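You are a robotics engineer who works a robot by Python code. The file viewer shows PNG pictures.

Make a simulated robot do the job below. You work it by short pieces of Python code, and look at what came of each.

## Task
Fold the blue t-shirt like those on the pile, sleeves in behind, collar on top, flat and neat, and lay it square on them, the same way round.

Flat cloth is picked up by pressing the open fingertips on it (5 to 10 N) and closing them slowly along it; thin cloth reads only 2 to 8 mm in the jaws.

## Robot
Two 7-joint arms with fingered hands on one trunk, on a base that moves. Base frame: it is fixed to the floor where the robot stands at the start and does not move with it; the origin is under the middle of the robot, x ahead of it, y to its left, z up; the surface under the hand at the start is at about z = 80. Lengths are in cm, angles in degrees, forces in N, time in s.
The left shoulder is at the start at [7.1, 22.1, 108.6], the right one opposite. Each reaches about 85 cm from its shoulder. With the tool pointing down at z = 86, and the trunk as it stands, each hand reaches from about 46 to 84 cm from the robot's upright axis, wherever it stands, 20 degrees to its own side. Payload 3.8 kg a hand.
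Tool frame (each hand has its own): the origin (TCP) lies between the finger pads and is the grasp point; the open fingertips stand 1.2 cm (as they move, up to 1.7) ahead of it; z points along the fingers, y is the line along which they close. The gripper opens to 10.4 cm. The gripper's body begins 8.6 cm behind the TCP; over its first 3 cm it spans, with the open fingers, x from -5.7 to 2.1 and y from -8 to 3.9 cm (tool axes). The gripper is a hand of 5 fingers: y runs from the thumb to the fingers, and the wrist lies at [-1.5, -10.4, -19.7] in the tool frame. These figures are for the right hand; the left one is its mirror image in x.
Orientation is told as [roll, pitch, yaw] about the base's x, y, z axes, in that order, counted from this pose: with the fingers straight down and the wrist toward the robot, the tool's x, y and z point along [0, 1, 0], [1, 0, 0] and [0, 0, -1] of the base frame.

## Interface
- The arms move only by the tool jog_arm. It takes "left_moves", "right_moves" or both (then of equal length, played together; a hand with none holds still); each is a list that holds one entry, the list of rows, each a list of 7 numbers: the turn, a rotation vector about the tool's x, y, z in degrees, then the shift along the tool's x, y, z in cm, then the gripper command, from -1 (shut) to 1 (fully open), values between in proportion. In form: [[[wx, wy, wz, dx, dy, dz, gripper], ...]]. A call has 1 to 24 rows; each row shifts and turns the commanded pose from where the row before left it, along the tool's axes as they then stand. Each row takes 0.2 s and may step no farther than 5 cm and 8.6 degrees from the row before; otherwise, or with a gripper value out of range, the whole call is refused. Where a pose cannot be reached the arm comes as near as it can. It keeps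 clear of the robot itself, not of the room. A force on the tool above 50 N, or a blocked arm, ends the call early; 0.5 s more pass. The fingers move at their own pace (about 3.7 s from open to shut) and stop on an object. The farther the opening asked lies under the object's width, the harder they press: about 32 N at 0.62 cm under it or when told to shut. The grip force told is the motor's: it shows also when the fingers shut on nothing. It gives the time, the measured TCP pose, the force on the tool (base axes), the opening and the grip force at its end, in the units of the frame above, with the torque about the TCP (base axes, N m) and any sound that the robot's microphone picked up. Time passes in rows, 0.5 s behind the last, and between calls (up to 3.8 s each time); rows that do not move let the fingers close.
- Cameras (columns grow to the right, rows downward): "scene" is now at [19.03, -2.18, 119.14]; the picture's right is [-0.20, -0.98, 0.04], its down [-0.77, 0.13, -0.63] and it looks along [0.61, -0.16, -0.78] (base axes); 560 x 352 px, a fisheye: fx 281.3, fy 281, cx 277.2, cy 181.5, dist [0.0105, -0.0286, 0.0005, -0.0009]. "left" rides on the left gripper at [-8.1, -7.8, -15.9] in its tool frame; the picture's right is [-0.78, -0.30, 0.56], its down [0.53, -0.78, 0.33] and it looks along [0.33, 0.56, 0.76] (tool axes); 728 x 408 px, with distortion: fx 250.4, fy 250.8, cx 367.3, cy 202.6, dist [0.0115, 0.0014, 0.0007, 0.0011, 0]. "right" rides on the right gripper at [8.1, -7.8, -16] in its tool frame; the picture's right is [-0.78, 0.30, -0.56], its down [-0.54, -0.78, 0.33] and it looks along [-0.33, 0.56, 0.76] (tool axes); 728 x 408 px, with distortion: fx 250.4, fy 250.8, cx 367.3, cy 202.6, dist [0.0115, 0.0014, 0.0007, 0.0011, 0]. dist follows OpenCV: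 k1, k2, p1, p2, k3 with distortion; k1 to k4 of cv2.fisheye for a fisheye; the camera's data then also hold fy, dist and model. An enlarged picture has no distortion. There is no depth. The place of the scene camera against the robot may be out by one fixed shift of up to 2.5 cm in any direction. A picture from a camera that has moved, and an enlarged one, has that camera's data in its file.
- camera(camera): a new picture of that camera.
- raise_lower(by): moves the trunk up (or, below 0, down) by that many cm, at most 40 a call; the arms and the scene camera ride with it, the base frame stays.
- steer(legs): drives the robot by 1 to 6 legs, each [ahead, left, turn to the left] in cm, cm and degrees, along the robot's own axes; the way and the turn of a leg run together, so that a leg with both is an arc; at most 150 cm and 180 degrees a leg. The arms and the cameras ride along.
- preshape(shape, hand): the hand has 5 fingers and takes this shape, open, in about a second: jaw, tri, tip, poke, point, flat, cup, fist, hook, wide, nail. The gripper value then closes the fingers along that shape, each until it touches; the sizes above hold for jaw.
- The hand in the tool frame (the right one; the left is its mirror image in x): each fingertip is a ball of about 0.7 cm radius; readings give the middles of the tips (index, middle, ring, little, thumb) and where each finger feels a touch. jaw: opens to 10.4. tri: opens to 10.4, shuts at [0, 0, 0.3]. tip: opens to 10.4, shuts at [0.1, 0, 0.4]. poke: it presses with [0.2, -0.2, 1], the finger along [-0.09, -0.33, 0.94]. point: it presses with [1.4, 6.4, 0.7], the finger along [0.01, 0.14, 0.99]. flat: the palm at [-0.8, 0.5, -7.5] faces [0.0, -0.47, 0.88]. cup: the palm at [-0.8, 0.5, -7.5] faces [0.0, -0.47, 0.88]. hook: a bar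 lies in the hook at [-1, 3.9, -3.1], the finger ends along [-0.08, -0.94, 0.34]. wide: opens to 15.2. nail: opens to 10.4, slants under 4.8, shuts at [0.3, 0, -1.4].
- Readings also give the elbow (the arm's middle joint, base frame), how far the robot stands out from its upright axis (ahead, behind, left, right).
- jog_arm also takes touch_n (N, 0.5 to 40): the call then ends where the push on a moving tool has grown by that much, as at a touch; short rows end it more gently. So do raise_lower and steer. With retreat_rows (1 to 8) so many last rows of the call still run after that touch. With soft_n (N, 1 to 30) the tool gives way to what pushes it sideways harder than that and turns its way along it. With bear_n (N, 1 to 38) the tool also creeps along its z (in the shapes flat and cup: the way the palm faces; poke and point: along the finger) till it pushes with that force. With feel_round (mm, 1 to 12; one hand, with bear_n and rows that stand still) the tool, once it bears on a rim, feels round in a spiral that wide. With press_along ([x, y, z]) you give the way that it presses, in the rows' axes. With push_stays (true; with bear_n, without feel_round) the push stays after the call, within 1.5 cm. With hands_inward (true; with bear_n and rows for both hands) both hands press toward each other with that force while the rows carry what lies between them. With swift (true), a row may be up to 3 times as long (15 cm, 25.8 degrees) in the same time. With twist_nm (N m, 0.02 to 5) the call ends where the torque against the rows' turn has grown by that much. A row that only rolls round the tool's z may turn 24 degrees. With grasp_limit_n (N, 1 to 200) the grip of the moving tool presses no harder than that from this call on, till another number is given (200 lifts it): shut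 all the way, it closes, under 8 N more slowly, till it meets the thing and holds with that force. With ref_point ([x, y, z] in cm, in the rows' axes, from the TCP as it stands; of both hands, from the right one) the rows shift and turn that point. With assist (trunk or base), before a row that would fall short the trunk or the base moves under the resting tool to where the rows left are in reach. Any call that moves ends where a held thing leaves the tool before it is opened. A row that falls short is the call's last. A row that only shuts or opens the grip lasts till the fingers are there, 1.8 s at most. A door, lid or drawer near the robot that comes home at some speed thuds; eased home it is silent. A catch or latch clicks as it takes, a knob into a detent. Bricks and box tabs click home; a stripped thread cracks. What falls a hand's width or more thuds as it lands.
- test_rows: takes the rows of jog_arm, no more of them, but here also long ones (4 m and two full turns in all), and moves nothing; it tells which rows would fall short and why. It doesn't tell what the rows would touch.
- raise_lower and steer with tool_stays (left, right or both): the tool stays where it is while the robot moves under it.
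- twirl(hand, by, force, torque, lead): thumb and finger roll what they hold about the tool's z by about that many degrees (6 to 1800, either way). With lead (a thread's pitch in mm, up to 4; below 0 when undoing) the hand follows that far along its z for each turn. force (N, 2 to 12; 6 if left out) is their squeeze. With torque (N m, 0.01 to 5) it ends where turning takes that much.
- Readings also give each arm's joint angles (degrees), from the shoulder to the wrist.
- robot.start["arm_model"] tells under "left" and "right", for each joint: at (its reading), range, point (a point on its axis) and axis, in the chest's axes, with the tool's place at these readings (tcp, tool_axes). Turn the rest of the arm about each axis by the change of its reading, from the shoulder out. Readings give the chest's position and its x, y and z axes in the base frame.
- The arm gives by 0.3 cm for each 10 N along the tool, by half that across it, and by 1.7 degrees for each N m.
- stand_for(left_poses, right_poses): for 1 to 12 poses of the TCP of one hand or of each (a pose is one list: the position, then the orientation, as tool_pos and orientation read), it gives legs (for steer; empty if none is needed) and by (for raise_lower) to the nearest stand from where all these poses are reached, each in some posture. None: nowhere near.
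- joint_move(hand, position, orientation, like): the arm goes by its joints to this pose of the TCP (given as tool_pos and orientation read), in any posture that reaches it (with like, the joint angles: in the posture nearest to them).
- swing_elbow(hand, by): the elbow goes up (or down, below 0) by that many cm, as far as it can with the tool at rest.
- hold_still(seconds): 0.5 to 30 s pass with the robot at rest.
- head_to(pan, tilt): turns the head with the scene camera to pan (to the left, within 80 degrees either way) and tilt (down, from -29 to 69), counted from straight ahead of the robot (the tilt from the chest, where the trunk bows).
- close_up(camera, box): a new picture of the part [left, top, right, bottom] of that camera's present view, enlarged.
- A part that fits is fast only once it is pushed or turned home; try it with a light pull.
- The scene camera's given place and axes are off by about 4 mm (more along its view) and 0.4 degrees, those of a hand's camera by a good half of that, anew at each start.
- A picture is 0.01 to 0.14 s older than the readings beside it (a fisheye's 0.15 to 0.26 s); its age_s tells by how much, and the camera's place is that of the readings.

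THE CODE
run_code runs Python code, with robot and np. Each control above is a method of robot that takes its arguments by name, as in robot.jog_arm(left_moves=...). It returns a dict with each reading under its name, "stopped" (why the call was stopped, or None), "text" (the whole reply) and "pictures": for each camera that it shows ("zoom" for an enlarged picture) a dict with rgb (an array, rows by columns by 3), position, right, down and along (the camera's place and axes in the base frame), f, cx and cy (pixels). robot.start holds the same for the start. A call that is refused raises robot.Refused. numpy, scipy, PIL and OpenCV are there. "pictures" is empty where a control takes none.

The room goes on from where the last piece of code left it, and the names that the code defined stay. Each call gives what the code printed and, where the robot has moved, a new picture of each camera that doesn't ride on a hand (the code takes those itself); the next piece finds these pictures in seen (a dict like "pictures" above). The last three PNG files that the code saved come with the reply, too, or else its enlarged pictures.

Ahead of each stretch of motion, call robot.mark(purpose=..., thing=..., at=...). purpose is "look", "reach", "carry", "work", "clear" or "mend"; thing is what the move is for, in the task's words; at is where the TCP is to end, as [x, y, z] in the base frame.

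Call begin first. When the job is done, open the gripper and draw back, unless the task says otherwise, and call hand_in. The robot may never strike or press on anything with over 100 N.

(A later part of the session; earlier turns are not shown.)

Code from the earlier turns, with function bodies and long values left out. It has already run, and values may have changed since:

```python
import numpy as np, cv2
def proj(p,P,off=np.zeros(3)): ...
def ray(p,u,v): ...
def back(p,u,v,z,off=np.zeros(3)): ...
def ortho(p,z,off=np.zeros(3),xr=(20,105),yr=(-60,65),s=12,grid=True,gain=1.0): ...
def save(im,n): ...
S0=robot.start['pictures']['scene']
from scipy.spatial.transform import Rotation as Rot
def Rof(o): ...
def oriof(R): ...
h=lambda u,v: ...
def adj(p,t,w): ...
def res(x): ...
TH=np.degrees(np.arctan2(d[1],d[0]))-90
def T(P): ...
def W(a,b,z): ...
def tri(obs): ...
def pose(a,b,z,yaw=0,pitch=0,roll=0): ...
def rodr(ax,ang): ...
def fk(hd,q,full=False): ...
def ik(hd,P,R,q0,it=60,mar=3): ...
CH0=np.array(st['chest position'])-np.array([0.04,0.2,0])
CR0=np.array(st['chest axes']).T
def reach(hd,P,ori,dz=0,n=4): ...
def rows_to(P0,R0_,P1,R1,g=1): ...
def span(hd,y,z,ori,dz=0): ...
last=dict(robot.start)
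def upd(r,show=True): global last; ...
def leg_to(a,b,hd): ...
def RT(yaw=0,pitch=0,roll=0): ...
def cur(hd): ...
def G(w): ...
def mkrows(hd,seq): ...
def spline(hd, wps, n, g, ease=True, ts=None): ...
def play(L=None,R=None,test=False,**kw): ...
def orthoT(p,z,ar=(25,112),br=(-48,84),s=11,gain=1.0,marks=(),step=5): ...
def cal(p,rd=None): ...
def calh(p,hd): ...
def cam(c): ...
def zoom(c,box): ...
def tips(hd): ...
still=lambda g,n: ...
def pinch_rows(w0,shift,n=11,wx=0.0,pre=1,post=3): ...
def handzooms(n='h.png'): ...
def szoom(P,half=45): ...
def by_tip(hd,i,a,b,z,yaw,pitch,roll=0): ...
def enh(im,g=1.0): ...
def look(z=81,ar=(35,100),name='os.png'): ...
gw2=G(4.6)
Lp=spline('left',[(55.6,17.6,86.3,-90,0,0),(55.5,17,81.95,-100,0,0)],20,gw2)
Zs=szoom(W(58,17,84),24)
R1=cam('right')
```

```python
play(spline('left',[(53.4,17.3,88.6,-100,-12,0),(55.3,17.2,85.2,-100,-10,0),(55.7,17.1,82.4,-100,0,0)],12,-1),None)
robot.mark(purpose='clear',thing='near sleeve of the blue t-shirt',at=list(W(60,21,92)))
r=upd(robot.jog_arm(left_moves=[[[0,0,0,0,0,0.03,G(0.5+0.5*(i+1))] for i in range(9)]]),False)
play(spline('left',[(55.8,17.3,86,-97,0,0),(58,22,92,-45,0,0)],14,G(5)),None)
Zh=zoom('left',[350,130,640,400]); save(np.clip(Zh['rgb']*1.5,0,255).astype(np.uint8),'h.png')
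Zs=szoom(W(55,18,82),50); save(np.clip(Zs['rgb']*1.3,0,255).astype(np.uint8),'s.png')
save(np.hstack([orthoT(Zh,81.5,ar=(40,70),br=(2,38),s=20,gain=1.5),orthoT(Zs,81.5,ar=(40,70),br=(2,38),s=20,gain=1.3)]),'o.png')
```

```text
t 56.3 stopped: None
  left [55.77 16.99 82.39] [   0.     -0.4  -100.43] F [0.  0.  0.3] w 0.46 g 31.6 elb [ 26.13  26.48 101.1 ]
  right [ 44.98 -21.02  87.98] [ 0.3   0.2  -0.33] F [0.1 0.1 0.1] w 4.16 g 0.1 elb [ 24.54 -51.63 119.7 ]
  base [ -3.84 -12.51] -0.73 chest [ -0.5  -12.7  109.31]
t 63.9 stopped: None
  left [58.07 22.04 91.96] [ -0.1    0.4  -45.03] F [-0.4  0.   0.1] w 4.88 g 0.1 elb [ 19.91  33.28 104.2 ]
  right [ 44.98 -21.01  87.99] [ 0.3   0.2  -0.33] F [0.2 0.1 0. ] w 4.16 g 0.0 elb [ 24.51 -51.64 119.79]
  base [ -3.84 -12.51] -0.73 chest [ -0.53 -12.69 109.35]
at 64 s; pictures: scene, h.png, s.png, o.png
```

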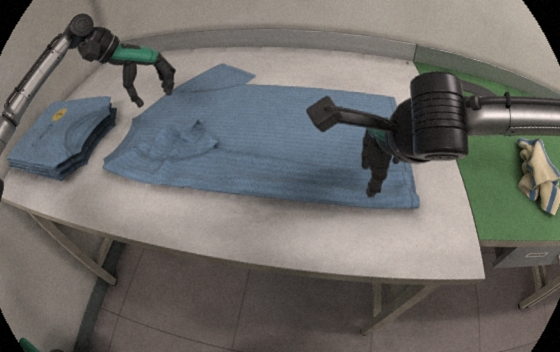

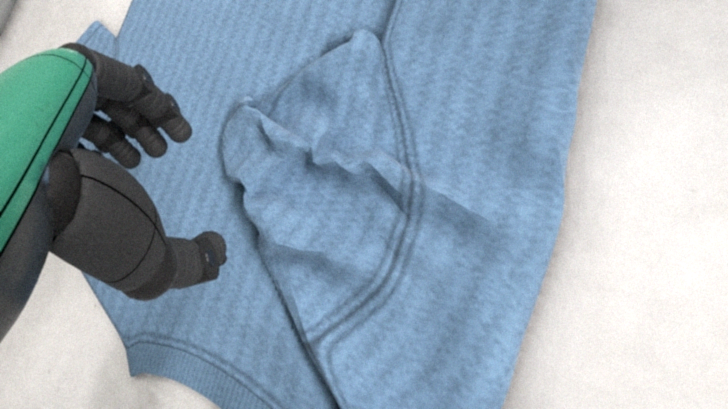

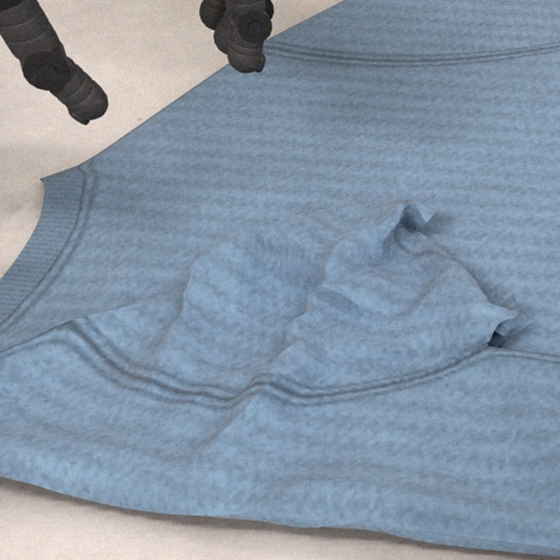

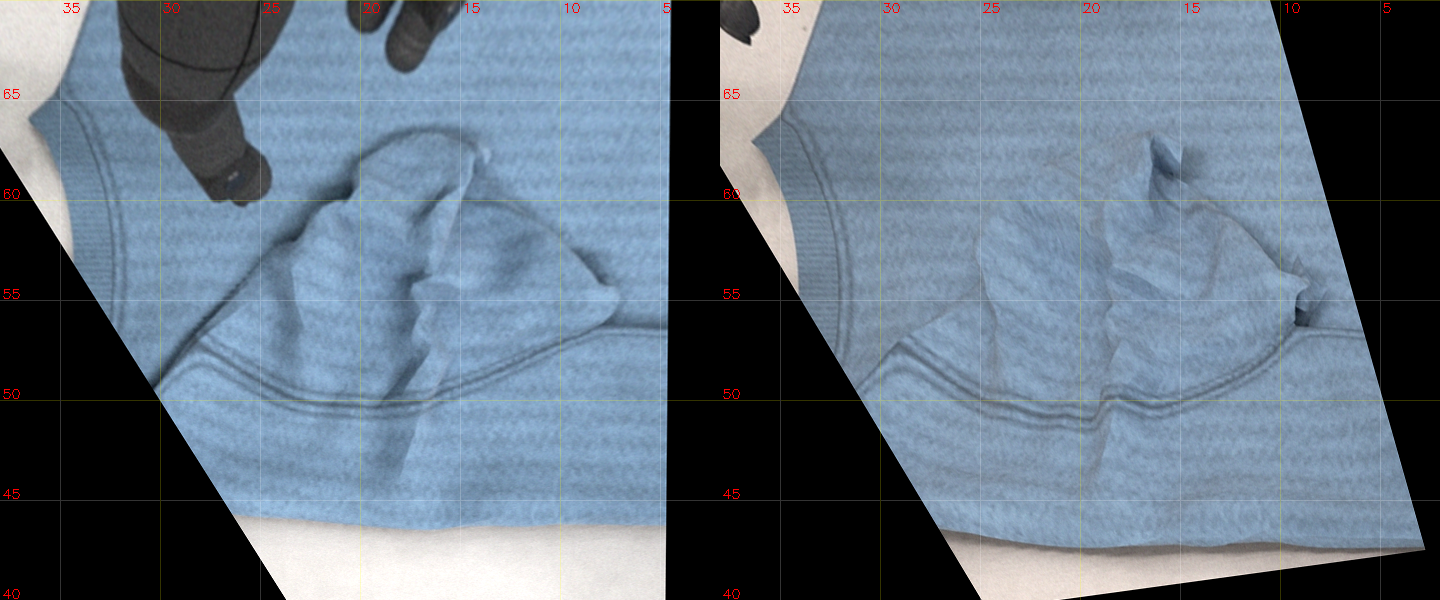

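```python
S3=cam('scene')
for nm,uv in [('right foot',(363,333)),('left foot',(116,283))]:
    print(nm,T(back(S3,*uv,0)))
print('first picture',T(back(cal(S0,robot.start),369,336,0)),T(back(cal(S0,robot.start),111,293,0)))
save(np.clip(zoom('scene',[60,190,480,352])['rgb']*1.8,0,255).astype(np.uint8),'s.png')
save(np.clip(cam('left')['rgb']*1.6,0,255).astype(np.uint8),'h.png')
def reachT(hd,base,w,q0=None,dz=0):
    Rb=Rot.from_euler('z',base[2]+TH,degrees=True).as_matrix()
    P=Rb.T@(W(*w[:3])-W(base[0],base[1],0)); R=Rb.T@RT(*w[3:])
    Pc=CR0.T@(P-CH0-[0,0,dz]); Rc=CR0.T@R
    q,e=ik(hd,Pc,Rc,q0 if q0 is not None else last[hd+'_joint angles'],it=120)
    pts=fk(hd,q,True)[2]; el=T(W(base[0],base[1],0)+Rb@(CH0+[0,0,dz]+CR0@pts[3]))
    return q,e,el
for base in [(12,-5,-14),(13,-3,-14),(14,-5,-12),(12,0,-15),(15,-5,-10)]:
    a_=reachT('left',base,(92,16.3,81.3,-33,0,0)); b_=reachT('right',base,(81,-28.8,81.5,0,0,0))
    print(base,a_[0].round(),round(a_[1],2),b_[0].round(),round(b_[1],2))
```

```text
right foot [ 36.53 -40.81   0.  ]
left foot [37.46 77.64  0.  ]
first picture [ 37.04 -40.67   0.  ] [37.43 77.41  0.  ]
(12, -5, -14) [ 84.  38. -57.  34.  83. -57. -32.] 0.02 [-63. 144.  58.  87.  66. -28.  59.] 8.34
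(13, -3, -14) [ 82.  41. -59.  44.  81. -56. -25.] 0.01 [-63. 144.  57.  86.  69. -28.  55.] 6.93
(14, -5, -12) [ 82.  41. -59.  44.  82. -57. -26.] 0.01 [-63. 144.  57.  87.  68. -31.  58.] 5.54
(12, 0, -15) [ 83.  38. -59.  41.  80. -56. -23.] 0.02 [-63. 144.  56.  83.  72. -26.  50.] 7.46
(15, -5, -10) [ 82.  39. -59.  46.  81. -57. -25.] 0.01 [-63. 144.  57.  86.  70. -34.  57.] 3.51
at 64 s; pictures: s.png, h.png
```

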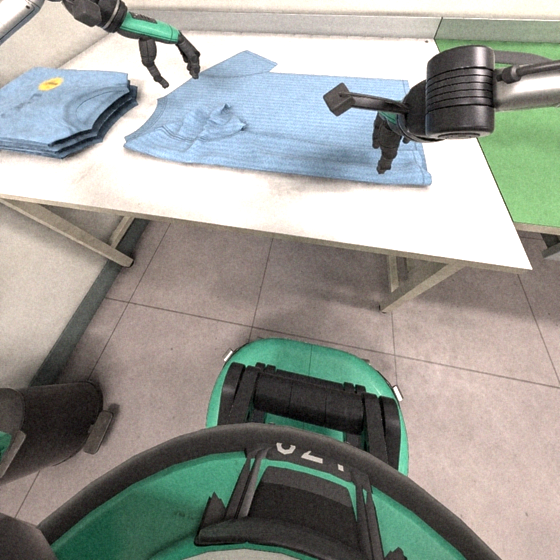

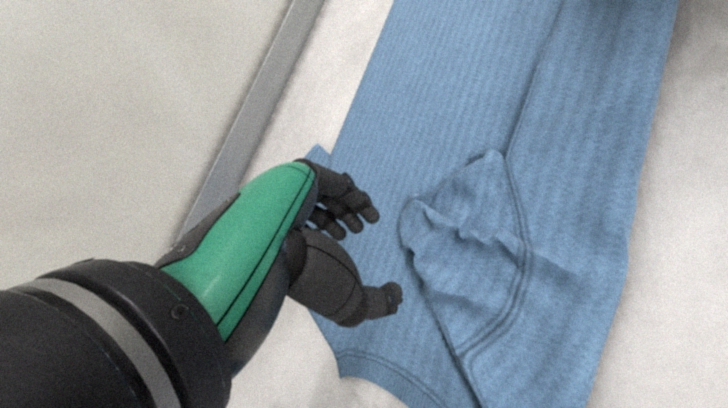

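```python
print(last['right_joint angles'],last['left_joint angles'])
def rel_seq(base,seq):
    # poses meant for a robot standing at base, mapped to the present stand
    x0,y0,h0=last['robot x, y, heading']; Rz=Rot.from_euler('z',h0-(base[2]+TH),degrees=True).as_matrix()
    return [(np.array([x0,y0,0])+Rz@(P-W(base[0],base[1],0)),Rz@R,g) for P,R,g in seq]
def seqT(ws,g=0): return [(W(*w[:3]),RT(*w[3:]),g) for w in ws]
for base in [(13,-3,-14),(14,-5,-10)]:
    Ls=rel_seq(base,seqT([(80,17,90,-33,0,0),(92,16.3,86,-33,0,0),(92,16.3,81.2,-33,0,0),(85,17,93,-20,-5,0),(72,17,99,0,-10,0),(62,17,96,15,-15,0)]))
    Rs=rel_seq(base,seqT([(70,-28,88,0,0,0),(81,-28.8,86,0,0,0),(81,-28.8,81.4,0,0,0),(77,-28.8,87,0,-5,0),(72,-28.8,89,0,-10,0),(67,-28.8,87,0,-15,0)]))
    r=play(Ls,Rs,test=True)
```

```text
[-46.2, 140.6, 57.2, 125.8, 63.3, -63.9, 94.0] [81.4, 59.6, -53.2, 74.9, 95.4, -74.5, -34.9]
left hand would fall short: row 6 (row 6: joint 4 at its end (1 is at the shoulder); short by 2.8 cm and 4.0 degrees; the last pose is in reach with the trunk moved by 10.0 cm; with assist the robot looks for a place from which the rows are in reach)
right hand would fall short: row 2, 3, 4 (row 2: joint 1, 2 at its end (1 is at the shoulder); short by 5.8 cm and 0.0 degrees; another posture of the arm reaches the last pose; with assist the robot looks for a place from which the rows are in reach)
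left fingertips at the last pose, as now bent (base frame): [[46.2, 5.0, 96.5], [45.9, 6.6, 96.4], [45.5, 8.3, 96.9], [45.2, 9.8, 98.1], [39.9, 4.4, 94.8]]
right fingertips at the last pose, as now bent (base frame): [[46.9, -40.7, 87.4], [46.8, -42.3, 87.4], [46.6, -44.0, 87.8], [46.3, -45.5, 89.0], [41.3, -40.8, 86.0]]
left hand would fall short: row 6 (row 6: joint 4 at its end (1 is at the shoulder); short by 2.4 cm and 4.0 degrees; the last pose is in reach with the trunk moved by 10.0 cm; with assist the robot looks for a place from which the rows are in reach)
right hand would fall short: row 2, 3, 4 (row 2: joint 1, 2 at its end (1 is at the shoulder); short by 2.0 cm and 0.0 degrees; another posture of the arm reaches the last pose; with assist the robot looks for a place from which the rows are in reach)
left fingertips at the last pose, as now bent (base frame): [[46.5, 3.3, 96.5], [46.3, 5.0, 96.5], [46.1, 6.7, 96.9], [45.8, 8.2, 98.1], [40.1, 3.2, 94.9]]
right fingertips at the last pose, as now bent (base frame): [[44.0, -42.2, 87.4], [43.7, -43.9, 87.4], [43.5, -45.6, 87.8], [43.0, -47.1, 89.0], [38.4, -42.0, 86.0]]
at 64 s; pictures: scene
```

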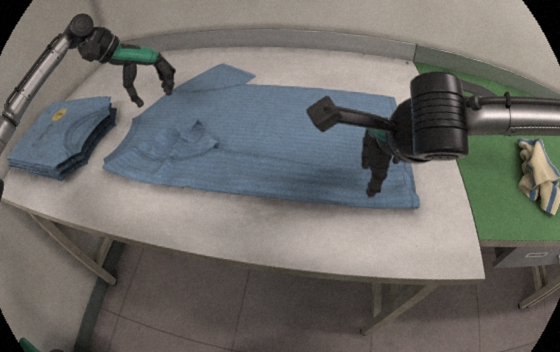

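```python
base=(13,-3,-12)
def fkT(hd,base,q):
    Rb=Rot.from_euler('z',base[2]+TH,degrees=True).as_matrix(); p,R,pts,_=fk(hd,q,True)
    f=lambda v:T(W(base[0],base[1],0)+Rb@(CH0+CR0@v))
    return f(p),oriof(Rb@CR0@R)-[0,0,TH],f(pts[3]),f(pts[5])
q0=np.array(last['right_joint angles'])
for seed in ([80,45,-58,60,80,-60,0],[50,70,-45,60,70,-55,20],[20,100,-15,60,70,-55,40]):
    q1,e,el=reachT('right',base,(79,-28.8,91,0,0,0),seed); print(q1.round(),e,el)
    print([tuple(fkT('right',base,q0+(q1-q0)*t)[0].round()) for t in np.linspace(0,1,7)])
    q2,e,el=reachT('right',base,(81,-28.8,81.5,0,0,0),q1); print('  low',q2.round(),e,el)
print(reachT('left',base,(92,16.3,81.3,-33,0,0)))
```

```text
[ 91.  29. -69.  73.  58. -70.  30.] 0.011100296181593855 [ 38.9  -43.21 104.48]
[(np.float64(59.0), np.float64(-21.0), np.float64(88.0)), (np.float64(62.0), np.float64(-45.0), np.float64(96.0)), (np.float64(57.0), np.float64(-61.0), np.float64(97.0)), (np.float64(55.0), np.float64(-65.0), np.float64(90.0)), (np.float64(62.0), np.float64(-57.0), np.float64(83.0)), (np.float64(72.0), np.float64(-43.0), np.float64(84.0)), (np.float64(79.0), np.float64(-29.0), np.float64(91.0))]
  low [ 85.  24. -72.  63.  54. -59.  28.] 0.003961539679623968 [ 39.44 -41.1  100.99]
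[ 82.  24. -53.  73.  47. -76.  25.] 0.006946736273577822 [ 39.19 -41.39 100.75]
[(np.float64(59.0), np.float64(-21.0), np.float64(88.0)), (np.float64(63.0), np.float64(-45.0), np.float64(97.0)), (np.float64(57.0), np.float64(-62.0), np.float64(98.0)), (np.float64(54.0), np.float64(-67.0), np.float64(91.0)), (np.float64(61.0), np.float64(-60.0), np.float64(84.0)), (np.float64(71.0), np.float64(-46.0), np.float64(84.0)), (np.float64(79.0), np.float64(-29.0), np.float64(91.0))]
  low [ 76.  21. -56.  63.  43. -64.  23.] 0.0033588589163311214 [ 39.13 -39.49  97.71]
[-63. 144.  71.  82.  79. -47.  42.] 2.279239156081712 [ 36.31 -45.99 114.05]
[(np.float64(59.0), np.float64(-21.0), np.float64(88.0)), (np.float64(62.0), np.float64(-22.0), np.float64(89.0)), (np.float64(66.0), np.float64(-23.0), np.float64(89.0)), (np.float64(69.0), np.float64(-24.0), np.float64(90.0)), (np.float64(72.0), np.float64(-25.0), np.float64(90.0)), (np.float64(75.0), np.float64(-27.0), np.float64(91.0)), (np.float64(77.0), np.float64(-30.0), np.float64(91.0))]
  low [-63. 144.  56.  84.  71. -30.  54.] 5.562897139747652 [ 36.23 -46.26 113.34]
(array([ 83.73,  36.09, -58.92,  39.05,  81.15, -56.54, -26.95]), np.float64(0.004833370423494639), array([ 51.33,  26.74, 102.01]))
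at 64 s; pictures: none, as the robot has not moved
```

```python
def nullcurve(hd,q0,sgn,n=60):
    q=np.array(q0,float); P,R=fk(hd,q); out=[]; prev=None
    for i in range(n):
        p,Rc,pts,axs=fk(hd,q,True); J=np.vstack([np.cross(axs,p-pts).T,20*axs.T]); v=np.linalg.svd(J)[2][-1]
        if prev is None: v=v*np.sign(v[0])*sgn
        elif v@prev<0: v=-v
        prev=v; q2,e=ik(hd,P,R,q+5*v,mar=0)
        if e>0.1 or np.linalg.norm(q2-q)<1: break
        q=q2; out.append((q.copy(),CH0+CR0@fk(hd,q,True)[2][3]))
    return out
for q,el in nullcurve('right',q0,1)[::4]: print(q.round(),el.round(1))
```

```text
[-43. 142.  54. 126.  64. -62.  95.] [ 28.3 -38.4 121. ]
at 64 s; pictures: none, as the robot has not moved
```

```python
def relpose(xr,yr,z,yaw=0,pitch=0,g=0):
    x0,y0,h0=last['robot x, y, heading']; Rz=Rot.from_euler('z',h0,degrees=True).as_matrix()
    return (np.array([x0,y0,0])+Rz@np.array([xr,yr,z]),Rz@Rof([0,pitch,yaw]),g)
base=(13,-3,-12)
tg=rel_seq(base,seqT([(81,-28.8,86,0,0,0),(81,-28.8,81.4,0,0,0)]))
for via in ([(46,-36,90),(60,-36,88)],[(42,-40,88),(58,-38,86)],[(40,-42,90,-20),(56,-40,88,-10)],[(44,-38,95,0,-20),(60,-36,90,0,-20)],[(36,-44,88),(50,-46,86),(66,-34,86)]):
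    r=robot.test_rows(right_moves=[mkrows('right',[relpose(*v) for v in via]+tg)]); print(via,r['text'].split('\n')[0])
```

```text
[(46, -36, 90), (60, -36, 88)] right hand would fall short: row 3, 4 (row 3: joint 1, 2 at its end (1 is at the shoulder); short by 4.0 cm and 2.0 degrees; another posture of the arm reaches the last pose; with assist the robot looks for a place from which the rows are in reach)
[(42, -40, 88), (58, -38, 86)] right hand would fall short: row 3, 4 (row 3: joint 1, 2 at its end (1 is at the shoulder); short by 4.0 cm and 2.0 degrees; another posture of the arm reaches the last pose; with assist the robot looks for a place from which the rows are in reach)
[(40, -42, 90, -20), (56, -40, 88, -10)] right hand would fall short: row 3, 4 (row 3: joint 1, 2 at its end (1 is at the shoulder); short by 3.9 cm and 3.0 degrees; another posture of the arm reaches the last pose; with assist the robot looks for a place from which the rows are in reach)
[(44, -38, 95, 0, -20), (60, -36, 90, 0, -20)] right hand would fall short: row 1 (row 1: joint 4 at its end (1 is at the shoulder); short by 12.3 cm and 8.0 degrees; another posture of the arm reaches the last pose; with assist the robot looks for a place from which the rows are in reach)
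[(36, -44, 88), (50, -46, 86), (66, -34, 86)] right hand would fall short: row 4, 5 (row 4: joint 1, 2 at its end (1 is at the shoulder); short by 4.7 cm and 2.0 degrees; another posture of the arm reaches the last pose; with assist the robot looks for a place from which the rows are in reach)
at 64 s; pictures: scene
```

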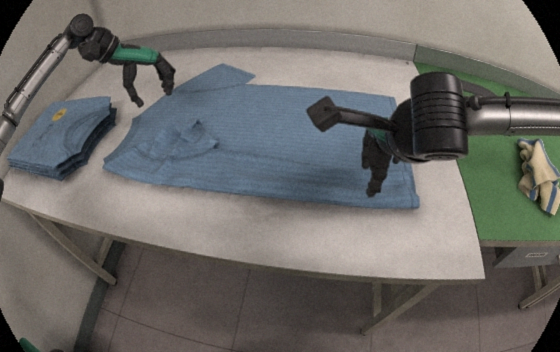

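```python
def ikrel(hd,xr,yr,z,ori,q):
    return ik(hd,CR0.T@(np.array([xr,yr,z])-CH0),CR0.T@Rof(ori),q,it=150)
q1,e,el=reachT('right',base,(79,-28.8,92,0,0,0),[80,45,-58,60,80,-60,0]); print(q1.round())
for v in [(50,-25,100),(50,-32,100),(48,-38,100),(55,-38,98),(46,-38,108),(55,-30,105)]:
    qv,e=ikrel('right',*v,[0,0,0],q0)
    pts=np.array([fkT('right',base,qv+(q1-qv)*t)[0] for t in np.linspace(0,1,21)])
    d=pts[-1]-pts[0]; d/=np.linalg.norm(d); dev=np.linalg.norm(np.cross(pts-pts[0],d),axis=1).max()
    print(v,qv.round(),round(e,2),'dev',dev.round(1),'zmin',pts[:,2].min().round(1),'bmin',pts[:,1].min().round(1))
    nc=nullcurve('right',qv,1); print('   null end',len(nc),nc[-1][0].round() if nc else None,nc[-1][1].round() if nc else None)
```

```text
[ 92.  29. -68.  73.  58. -71.  30.]
(50, -25, 100) [-26. 109.  55. 124.  82. -69.  53.] 0.02 dev 20.7 zmin 86.1 bmin -57.2
   null end 19 [  8. 147.   7. 124. 112. -32.  47.] [ 12. -38. 133.]
(50, -32, 100) [-24.  99.  53. 120.  82. -71.  39.] 0.02 dev 15.7 zmin 85.6 bmin -56.7
   null end 25 [ 13. 147.  -6. 120. 125. -27.  26.] [ 10. -38. 133.]
(48, -38, 100) [-20.  87.  53. 119.  81. -76.  28.] 0.02 dev 12.8 zmin 85.8 bmin -56.1
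   null end 25 [  43.   42.   15.  119.   47. -115.    9.] [ 20. -42.  92.]
(55, -38, 98) [-28. 102.  50. 106.  85. -63.  28.] 0.01 dev 15.8 zmin 82.3 bmin -63.1
   null end 25 [  1. 147.  -9. 106. 143. -24.   3.] [ 15. -39. 132.]
(46, -38, 108) [-14.  92.  60. 115.  89. -87.  26.] 0.0 dev 15.4 zmin 88.4 bmin -57.4
   null end 33 [ 29. 147. -15. 115. 142. -41.   3.] [  3. -39. 132.]
(55, -30, 105) [-27. 113.  57. 107.  90. -70.  38.] 0.01 dev 23.3 zmin 85.0 bmin -63.7
   null end 19 [  5. 147.   6. 107. 130. -37.  24.] [ 13. -38. 133.]
at 64 s; pictures: none, as the robot has not moved
```

```python
robot.mark(purpose='reach',thing='far sleeve and hem corner of the blue t-shirt',at=list(W(79,-28.8,92)))
ge=G(3.2)
Pv,Rv,_=relpose(48,-38,100)
play(None,spline('right',[tuple(T(Pv))+(0,0,0)],12,ge))
r=upd(robot.steer(legs=[leg_to(13,-3,-12)]))
print(last['right_joint angles'])
try:
    r=upd(robot.joint_move(hand='right',position=[float(v) for v in W(79,-28.8,92)],orientation=[0,0,float(TH)],like=[float(v) for v in q1]))
except robot.Refused as e: print(e)
print(last['right_joint angles'],last['stands out'])
```

```text
t 66.9 stopped: None
  left [58.02 22.04 91.99] [ -0.1    0.4  -45.13] F [-0.3  0.  -0.1] w 4.88 g 0.0 elb [ 19.91  33.28 104.2 ]
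  right [ 43.65 -51.14  99.96] [ 0.    0.   -0.23] F [0.3 0.  0.1] w 3.14 g 0.1 elb [  4.73 -64.11 107.8 ]
  base [ -3.84 -12.51] -0.73 chest [ -0.52 -12.69 109.34]
t 69.2 stopped: None
  left [80.1  19.19 91.87] [  0.1    0.2  -55.63] F [-0.1 -0.1  0. ] w 4.88 g 0.0 elb [ 44.59  37.58 104.07]
  right [ 52.04 -49.86  99.96] [  0.    -0.1  -10.73] F [0.2 0.1 0.4] w 3.14 g 0.1 elb [ 11.18 -55.26 107.79]
  base [12.89 -3.24] -11.43 chest [ 15.96  -3.77 109.32]
[-18.9, 85.8, 53.0, 119.3, 81.3, -77.2, 26.0]
t 73.1 stopped: None
  left [80.03 19.17 91.97] [  0.1    0.2  -55.53] F [-0.1  0.3  0.1] w 4.88 g 0.1 elb [ 44.6   37.59 104.19]
  right [ 79.02 -28.82  92.02] [-0.1  -0.1  -0.03] F [0.  0.2 0.4] w 3.14 g 0.1 elb [ 39.04 -42.97 104.2 ]
  base [12.87 -3.26] -11.43 chest [ 15.85  -3.79 109.33]
[90.4, 28.8, -65.0, 72.9, 56.3, -72.0, 28.8] [76.0, 39.0, 53.0, 42.0]
at 73 s; pictures: scene
```

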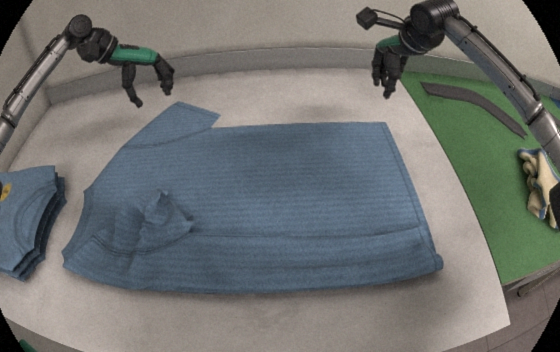

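```python
S4=cam('scene'); save(orthoT(S4,80.6,ar=(30,102),br=(-48,60),s=13),'os.png')
robot.mark(purpose='reach',thing='far sleeve and hem corner of the blue t-shirt',at=list(W(91,16.5,85.5)))
Lp=spline('left',[(90.8,16.6,85.5,-33,0,0)],8,[max(ge,G(4.9)-0.1*(i+1)) for i in range(8)]); Rp=spline('right',[(80.2,-28.8,85.5,0,0,0)],8,ge)
r=play(Lp,Rp,test=True)
if 'every row is in reach' in r['text']:
    play(Lp,Rp)
    L1=cam('left');R1=cam('right')
    a_=orthoT(L1,80.5,ar=(72,102),br=(-2,28),s=24,gain=1.3,step=2); b_=orthoT(R1,80.5,ar=(62,92),br=(-40,-10),s=24,step=2)
    save(np.hstack([a_,b_]),'o.png'); print(tips('left'));print(tips('right'))
```

```text
every row is in reach
left fingertips at the last pose, as now bent (base frame): [[93.0, -15.4, 85.1], [94.3, -14.3, 85.1], [95.7, -13.3, 85.5], [97.0, -12.6, 86.7], [89.4, -10.0, 85.2]]
right fingertips at the last pose, as now bent (base frame): [[69.6, -52.5, 85.1], [69.0, -54.1, 85.1], [68.6, -55.8, 85.5], [68.3, -57.2, 86.7], [65.0, -51.6, 85.2]]
t 75.2 stopped: None
  left [90.72 16.69 85.49] [  0.1    0.2  -33.13] F [-0.1  0.2  0.1] w 3.27 g 0.0 elb [ 50.34  28.72 103.  ]
  right [ 80.19 -28.84  85.37] [-0.1  -0.1  -0.03] F [0.3 0.1 0.3] w 3.14 g 0.0 elb [ 39.12 -41.88 101.47]
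  base [12.87 -3.26] -11.43 chest [ 15.86  -3.78 109.33]
[[92.26 14.92 85.07]
 [93.24 16.37 85.04]
 [94.27 17.76 85.53]
 [95.23 18.89 86.66]
 [88.76 18.02 85.21]]
[[ 82.49 -28.18  84.95]
 [ 82.54 -29.94  84.93]
 [ 82.58 -31.59  85.38]
 [ 82.82 -33.17  86.57]
 [ 77.88 -28.89  85.1 ]]
at 75 s; pictures: scene, os.png, o.png
```

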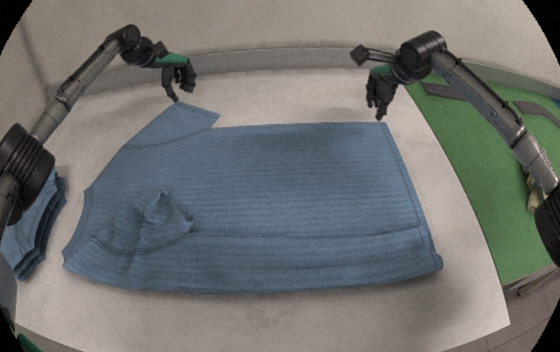

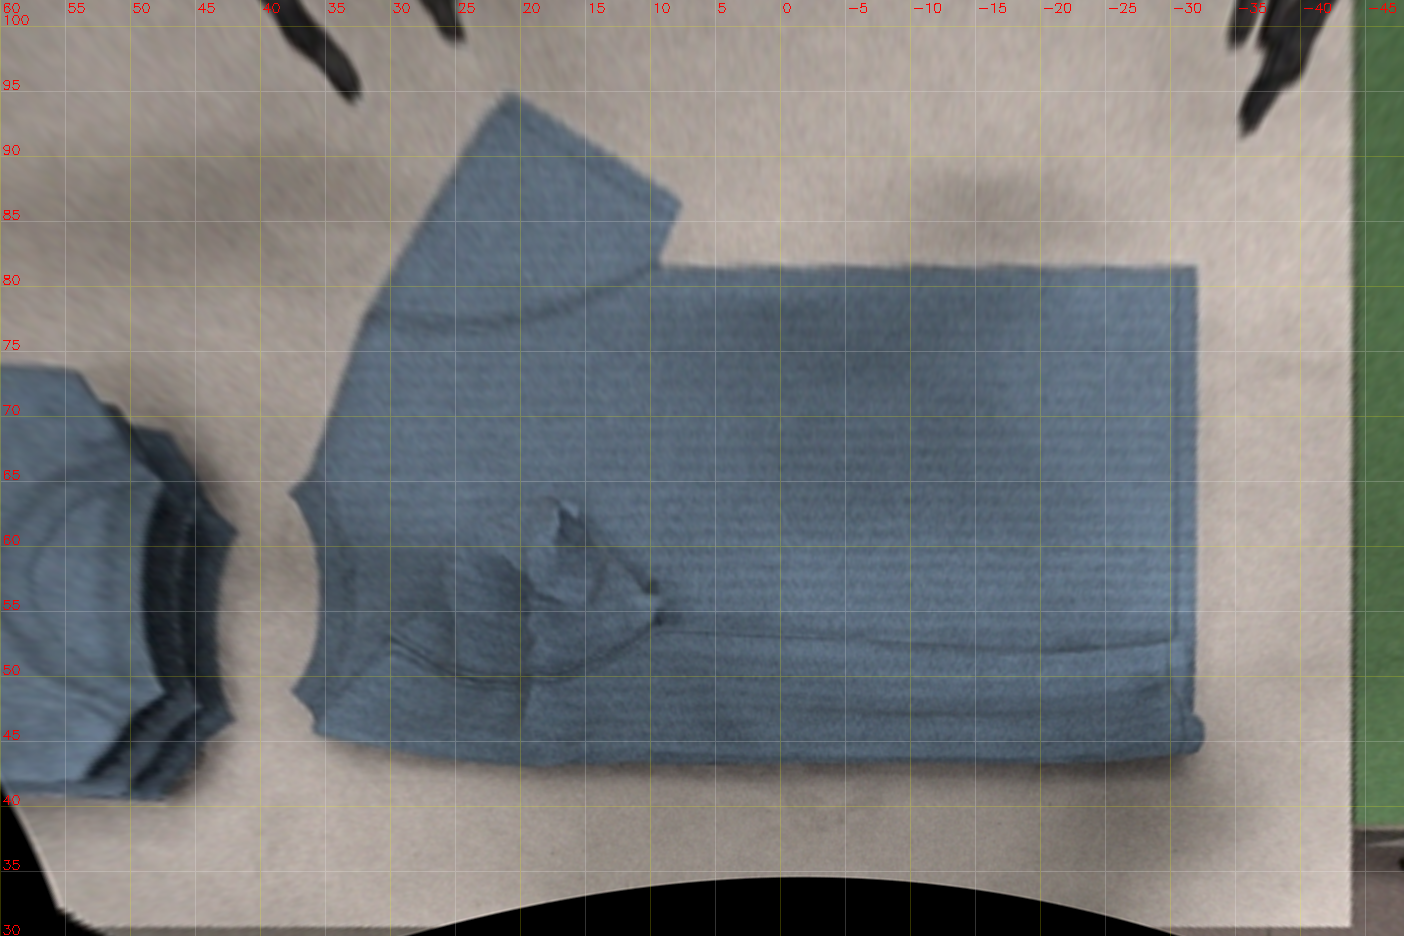

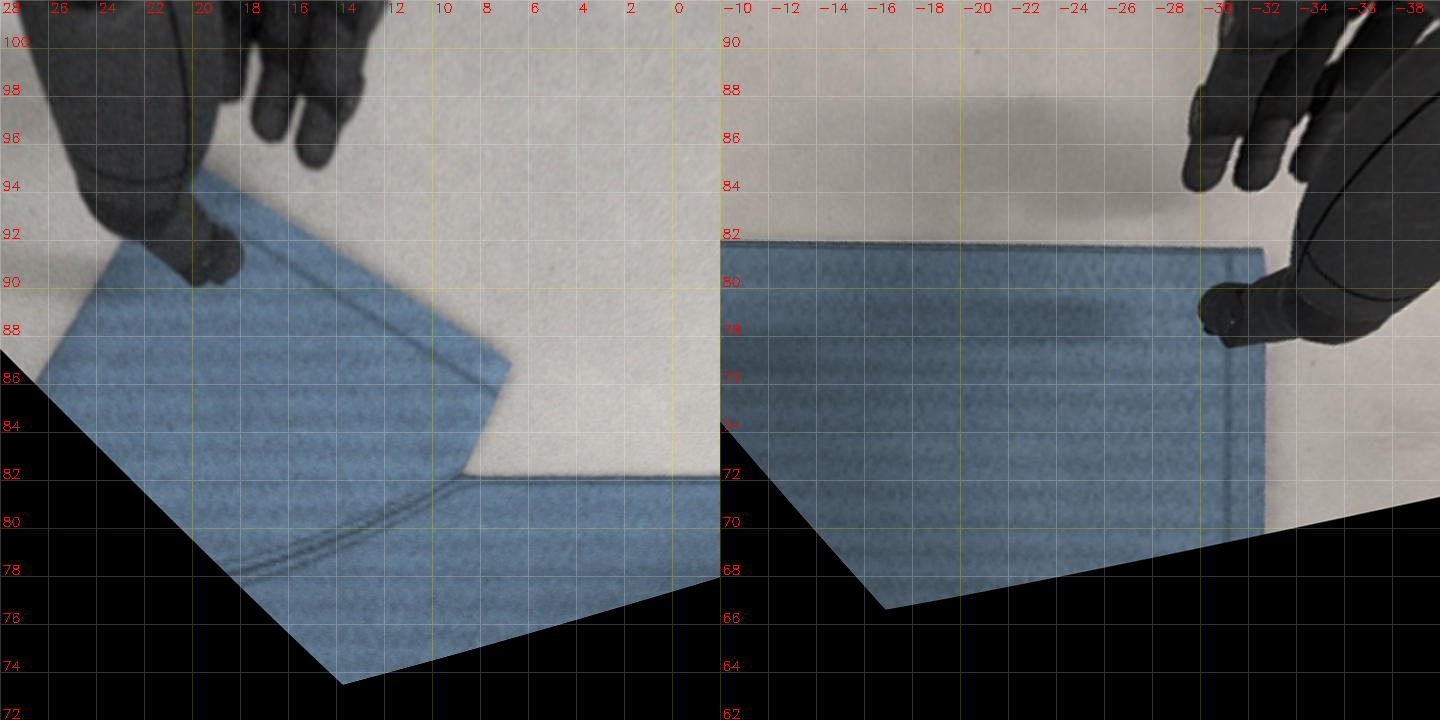

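```python
play(spline('left',[(90.95,15.6,81.9,-33,0,0)],5,ge),spline('right',[(80.35,-29.4,82.0,0,0,0)],5,ge))
robot.mark(purpose='work',thing='pinch the far edge of the blue t-shirt',at=list(W(89.8,16.3,81.3)))
rows=pinch_rows(3.2,-1.3,n=8,pre=6,post=3)
r=upd(robot.jog_arm(left_moves=[rows],right_moves=[rows],bear_n=6))
handzooms()
save(np.hstack([szoom(cur('left')[0],30)['rgb'],szoom(cur('right')[0],30)['rgb']]),'s.png')
```

```text
t 77.3 stopped: None
  left [91.03 15.44 81.86] [ -0.1   -0.4  -33.13] F [-0.2 -0.1  0.2] w 3.27 g 0.0 elb [ 50.47  27.72 101.51]
  right [ 80.33 -29.32  82.1 ] [ 0.    0.5  -0.03] F [-0.1  0.1  0.3] w 3.14 g 0.0 elb [ 38.89 -41.54 100.2 ]
  base [12.87 -3.26] -11.43 chest [ 15.87  -3.79 109.33]
t 80.4 stopped: stopped in row 13 (left hand): the held thing left the tool; the commanded pose is now the measured one
  left [90.49 15.91 81.46] [ -0.1   -0.9  -33.03] F [ 0.6 -0.6  5.3] w 0.43 g 22.7 elb [ 49.94  28.7  101.  ]
  right [ 79.58 -29.28  81.32] [ 0.1  -0.1  -0.03] F [-0.4 -1.1  3.7] w 0.69 g 32.1 elb [ 38.24 -42.19  99.51]
  base [12.87 -3.26] -11.43 chest [ 15.8   -3.83 109.35]
at 82 s; pictures: scene, h.png, s.png
```

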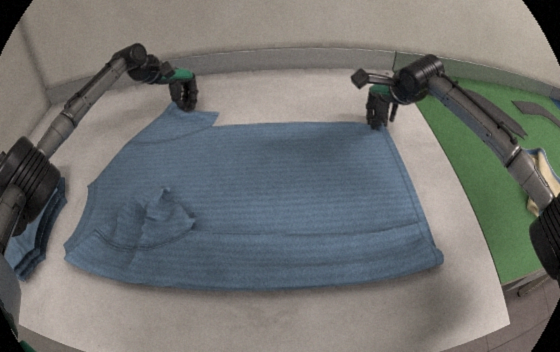

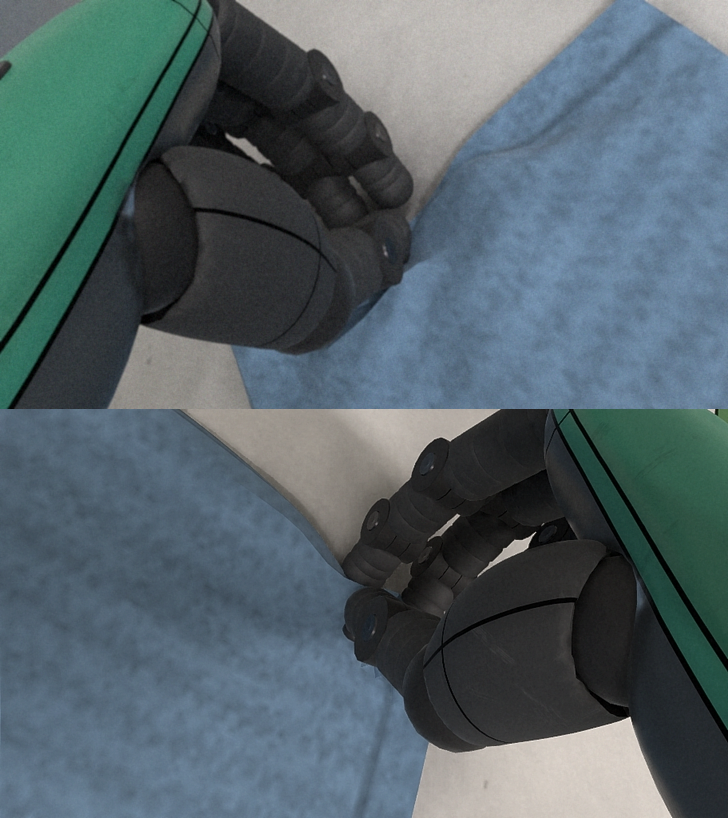

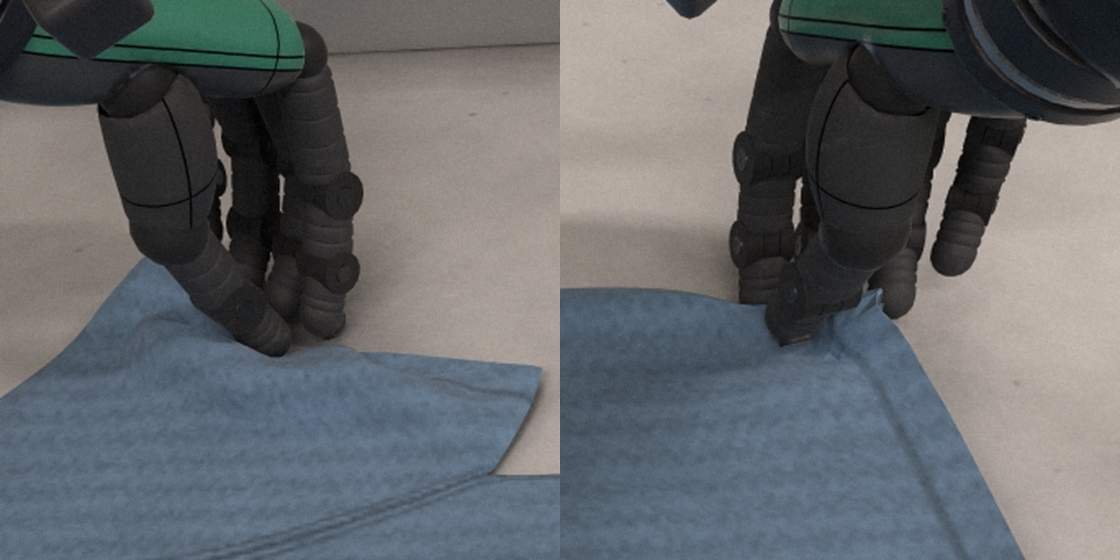

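```python
print(last['left_ft_torque'],last['left_fingertips'],last['right_fingertips'])
robot.mark(purpose='mend',thing='far sleeve cuff of the blue t-shirt',at=list(W(90,16.2,81.4)))
ge2=G(3.8)
play(spline('left',[(90.5,15.9,83.0,-33,-2,0),(90.4,16.0,83.6,-33,-3,0)],8,[G(0.45),G(0.9),G(1.4),G(1.9),G(2.4),G(2.9),G(3.4),ge2],ts=[0.45,1]),None)
L1=cam('left'); print(tips('left'))
a_=orthoT(L1,80.6,ar=(78,100),br=(2,28),s=28,gain=1.4,step=2); Zs=szoom(W(90,15,81),30)
b_=orthoT(Zs,80.6,ar=(78,100),br=(2,28),s=28,gain=1.3,step=2)
save(np.hstack([a_,b_]),'o.png'); handzooms(); save(Zs['rgb'],'s.png')
```

```text
[0.02, -0.01, 0.03] [[-0.55, 1.0, 0.47], [1.06, 0.94, 0.43], [2.83, 1.02, 0.04], [4.14, 1.28, -1.2], [-0.04, -0.51, 0.1]] [[0.8, 1.19, 0.38], [-1.07, 0.97, 0.35], [-2.81, 0.74, 0.01], [-4.22, 0.89, -1.23], [0.35, -0.13, -0.12]]
t 83.6 stopped: None
  left [90.36 16.12 83.25] [  0.1   -2.5  -33.03] F [-0.4 -0.1  0.1] w 3.73 g 0.0 elb [ 49.46  29.9  101.21]
  right [ 79.61 -29.15  81.45] [ 0.1  -0.1  -0.03] F [1.  0.2 5. ] w 0.13 g 0.9 elb [ 38.25 -42.17  99.59]
  base [12.87 -3.26] -11.43 chest [ 15.84  -3.77 109.34]
[[92.18 14.19 83.01]
 [93.15 15.63 83.  ]
 [94.15 16.98 83.28]
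 [95.06 18.17 84.7 ]
 [88.03 17.6  82.86]]
at 84 s; pictures: scene, o.png, h.png, s.png
```

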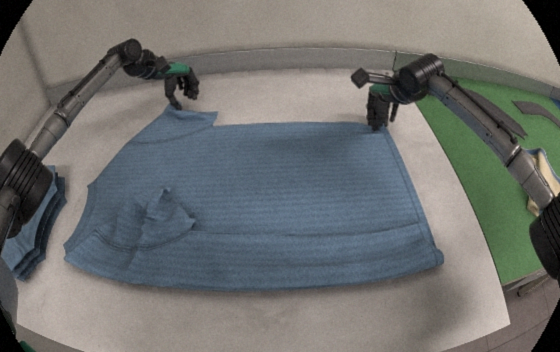

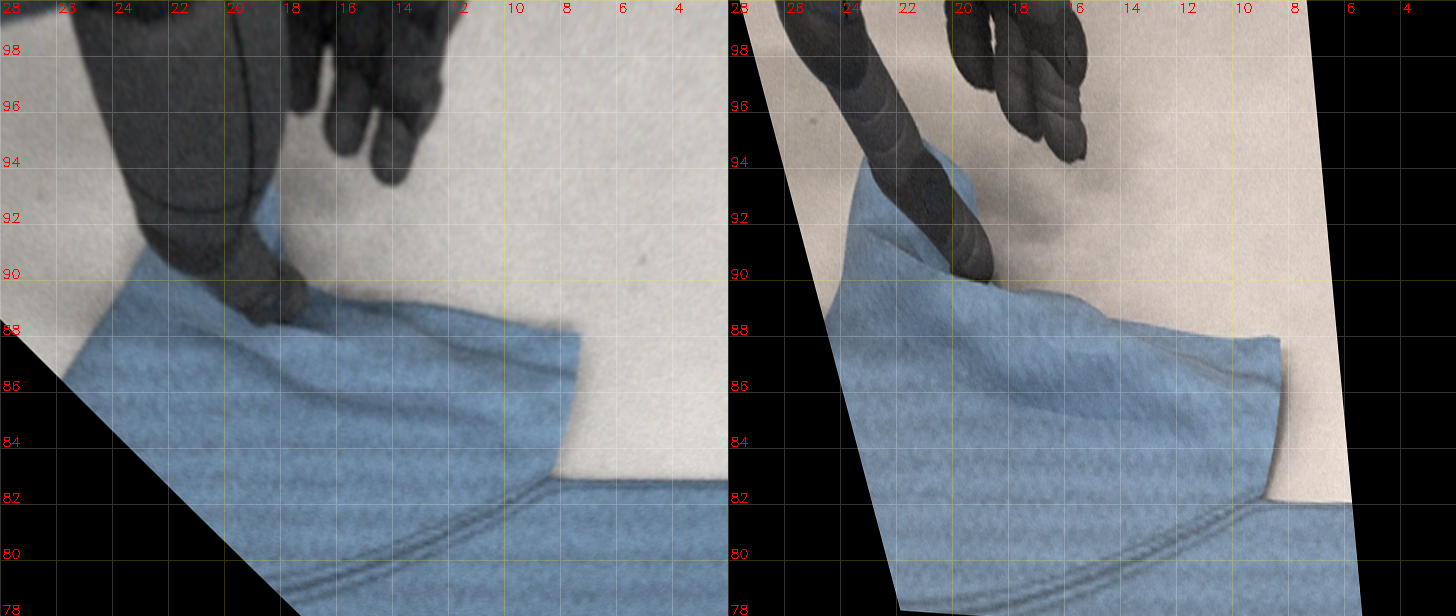

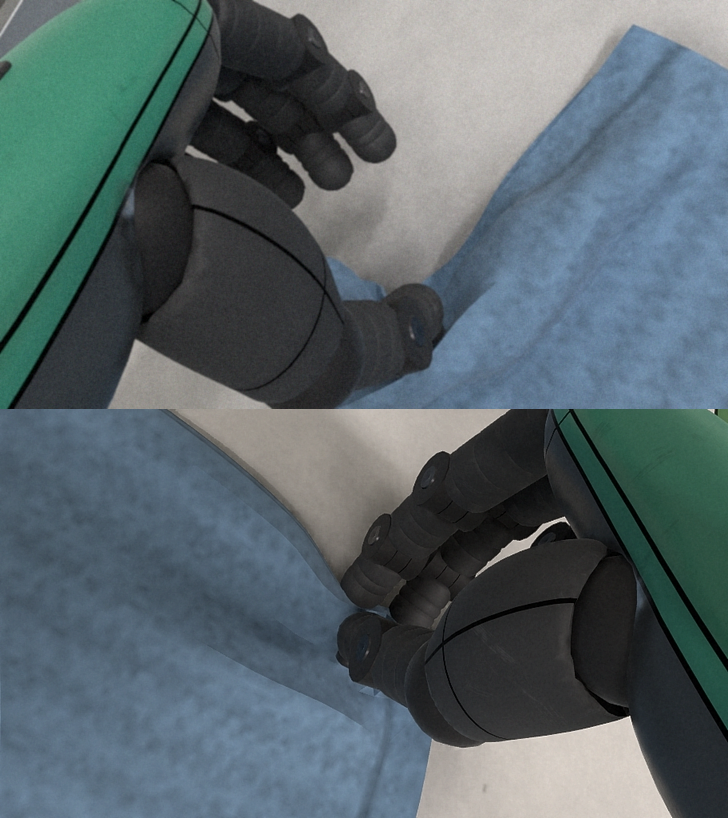

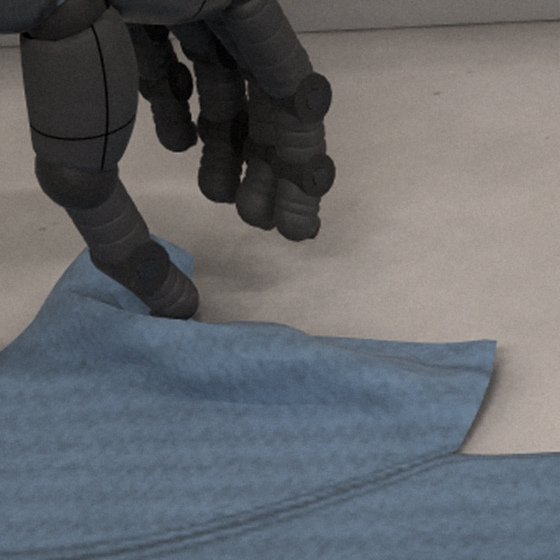

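```python
Pr,Rr=cur('right')
play(spline('left',[(89.75,15.95,82.0,-33,-3,0)],4,ge2),[(Pr,Rr,-1)]*4)
r=upd(robot.jog_arm(left_moves=[still(ge2,6)],bear_n=6))
P,R=cur('left'); F=np.array(last['left_wrist_force']); Tq=np.array(last['left_ft_torque'])
print('tool torque',R.T@Tq,'F',R.T@F,'y of force',(R.T@Tq)[0]/(R.T@F)[2]*100); print(tips('left'))
print(last['right_fingertips'])
handzooms(); save(np.hstack([szoom(cur('left')[0],30)['rgb'],szoom(cur('right')[0],30)['rgb']]),'s.png')
```

```text
t 84.9 stopped: None
  left [89.66 15.95 82.02] [  0.    -3.3  -33.03] F [-0.2  0.1  0.3] w 3.76 g 0.1 elb [ 48.74  30.75 100.41]
  right [ 79.6  -29.2   81.38] [ 0.1  -0.1  -0.03] F [ 0.  -0.2  4.3] w 0.0 g 31.9 elb [ 38.25 -42.17  99.59]
  base [12.87 -3.26] -11.43 chest [ 15.83  -3.78 109.34]
t 86.5 stopped: None
  left [89.7  15.82 81.64] [  0.    -3.2  -33.03] F [-0.5  0.5  7.1] w 3.7 g 0.0 elb [ 48.81  30.54 100.3 ]
  right [ 79.55 -29.21  81.38] [ 0.1  -0.2  -0.03] F [ 0.7 -0.3  4. ] w 0.0 g 32.1 elb [ 38.25 -42.17  99.49]
  base [12.87 -3.26] -11.43 chest [ 15.74  -3.8  109.35]
tool torque [ 0.15  0.03 -0.02] F [-0.08 -0.31 -7.13] y of force -2.1459866283780693
[[91.52 13.9  81.43]
 [92.49 15.33 81.42]
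 [93.48 16.69 81.7 ]
 [94.38 17.89 83.12]
 [87.55 17.36 81.17]]
[[0.67, 0.69, 0.41], [-1.2, 0.69, 0.41], [-2.84, 0.08, 0.05], [-4.37, 0.28, -1.2], [-0.02, 0.26, -0.08]]
at 87 s; pictures: scene, h.png, s.png
```

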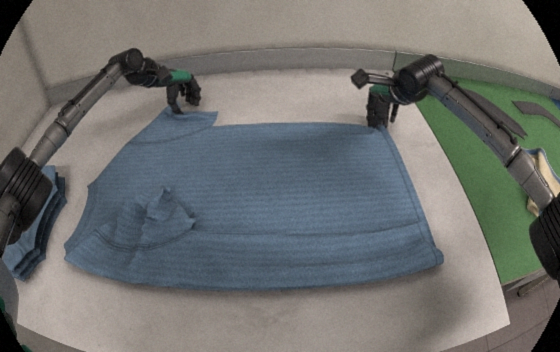

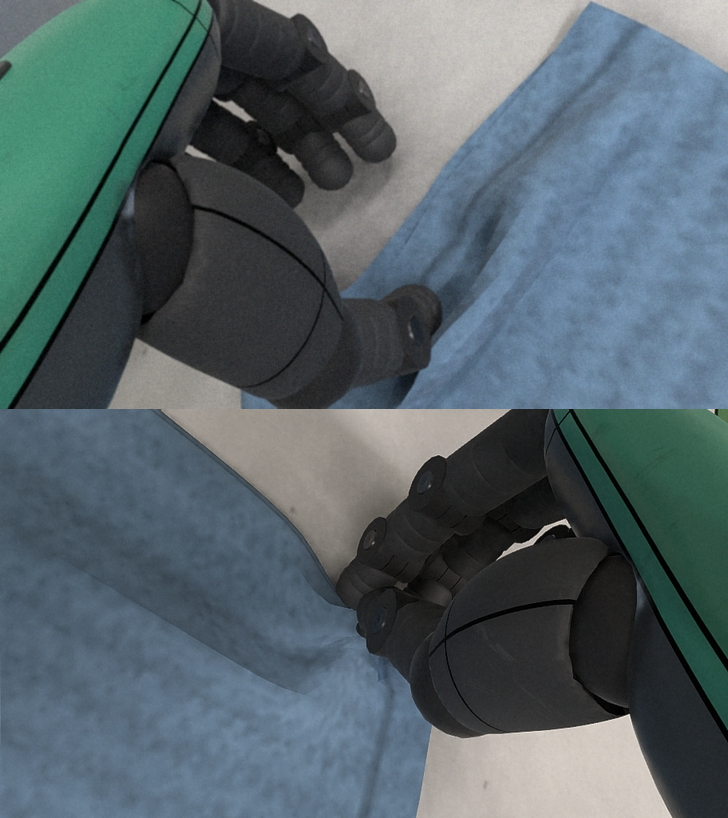

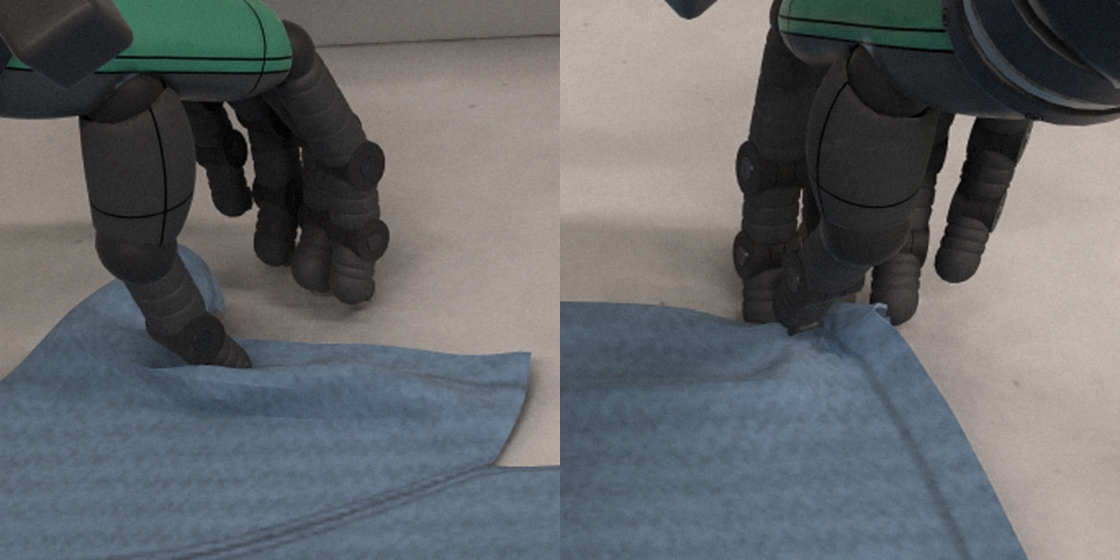

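```python
robot.mark(purpose='mend',thing='far sleeve and hem corner of the blue t-shirt',at=list(W(86.2,18,83.8)))
Lp=spline('left',[(89.9,15.7,83.3,-33,-2,0),(88.6,16.4,84.4,-33,-1,0),(86.4,17.6,84.2,-33,-1,0)],9,ge2)
Rp=spline('right',[(79.7,-29.2,83.0,0,-0.5,0),(78.9,-29.2,84.2,0,-1,0),(77.8,-29.3,84.2,0,-1,0)],9,[G(v) for v in (0.2,0.7,1.2,1.7,2.2,2.7,3.2,3.6,3.6)])
play(Lp,Rp)
L1=cam('left');R1=cam('right')
a_=orthoT(L1,80.8,ar=(74,98),br=(2,28),s=27,gain=1.3,step=2); b_=orthoT(R1,80.8,ar=(66,90),br=(-40,-14),s=27,step=2,gain=1.2)
c_=orthoT(szoom(W(86,15,81),40),80.8,ar=(74,98),br=(2,28),s=27,gain=1.3,step=2); d_=orthoT(szoom(W(78,-27,81),40),80.8,ar=(66,90),br=(-40,-14),s=27,step=2,gain=1.2)
save(np.vstack([np.hstack([a_,b_]),np.hstack([c_,d_])]),'o.png'); print(tips('left'));print(tips('right'))
```

```text
t 88.8 stopped: None
  left [86.48 17.66 83.81] [ -0.2   -1.1  -33.03] F [-0.3  0.1 -0.1] w 3.8 g 0.2 elb [ 46.7   34.05 100.81]
  right [ 77.81 -29.27  83.98] [ 0.   -0.6   0.07] F [0.2 0.1 0.3] w 3.53 g 0.0 elb [ 37.14 -43.9  100.  ]
  base [12.87 -3.26] -11.43 chest [ 15.88  -3.79 109.35]
[[88.29 15.74 83.51]
 [89.26 17.18 83.49]
 [90.26 18.53 83.76]
 [91.2  19.7  85.17]
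 [84.19 19.03 83.45]]
[[ 80.34 -28.59  83.63]
 [ 80.3  -30.36  83.64]
 [ 80.42 -32.07  84.  ]
 [ 80.62 -33.55  85.19]
 [ 75.21 -29.29  83.62]]
at 89 s; pictures: scene, o.png
```

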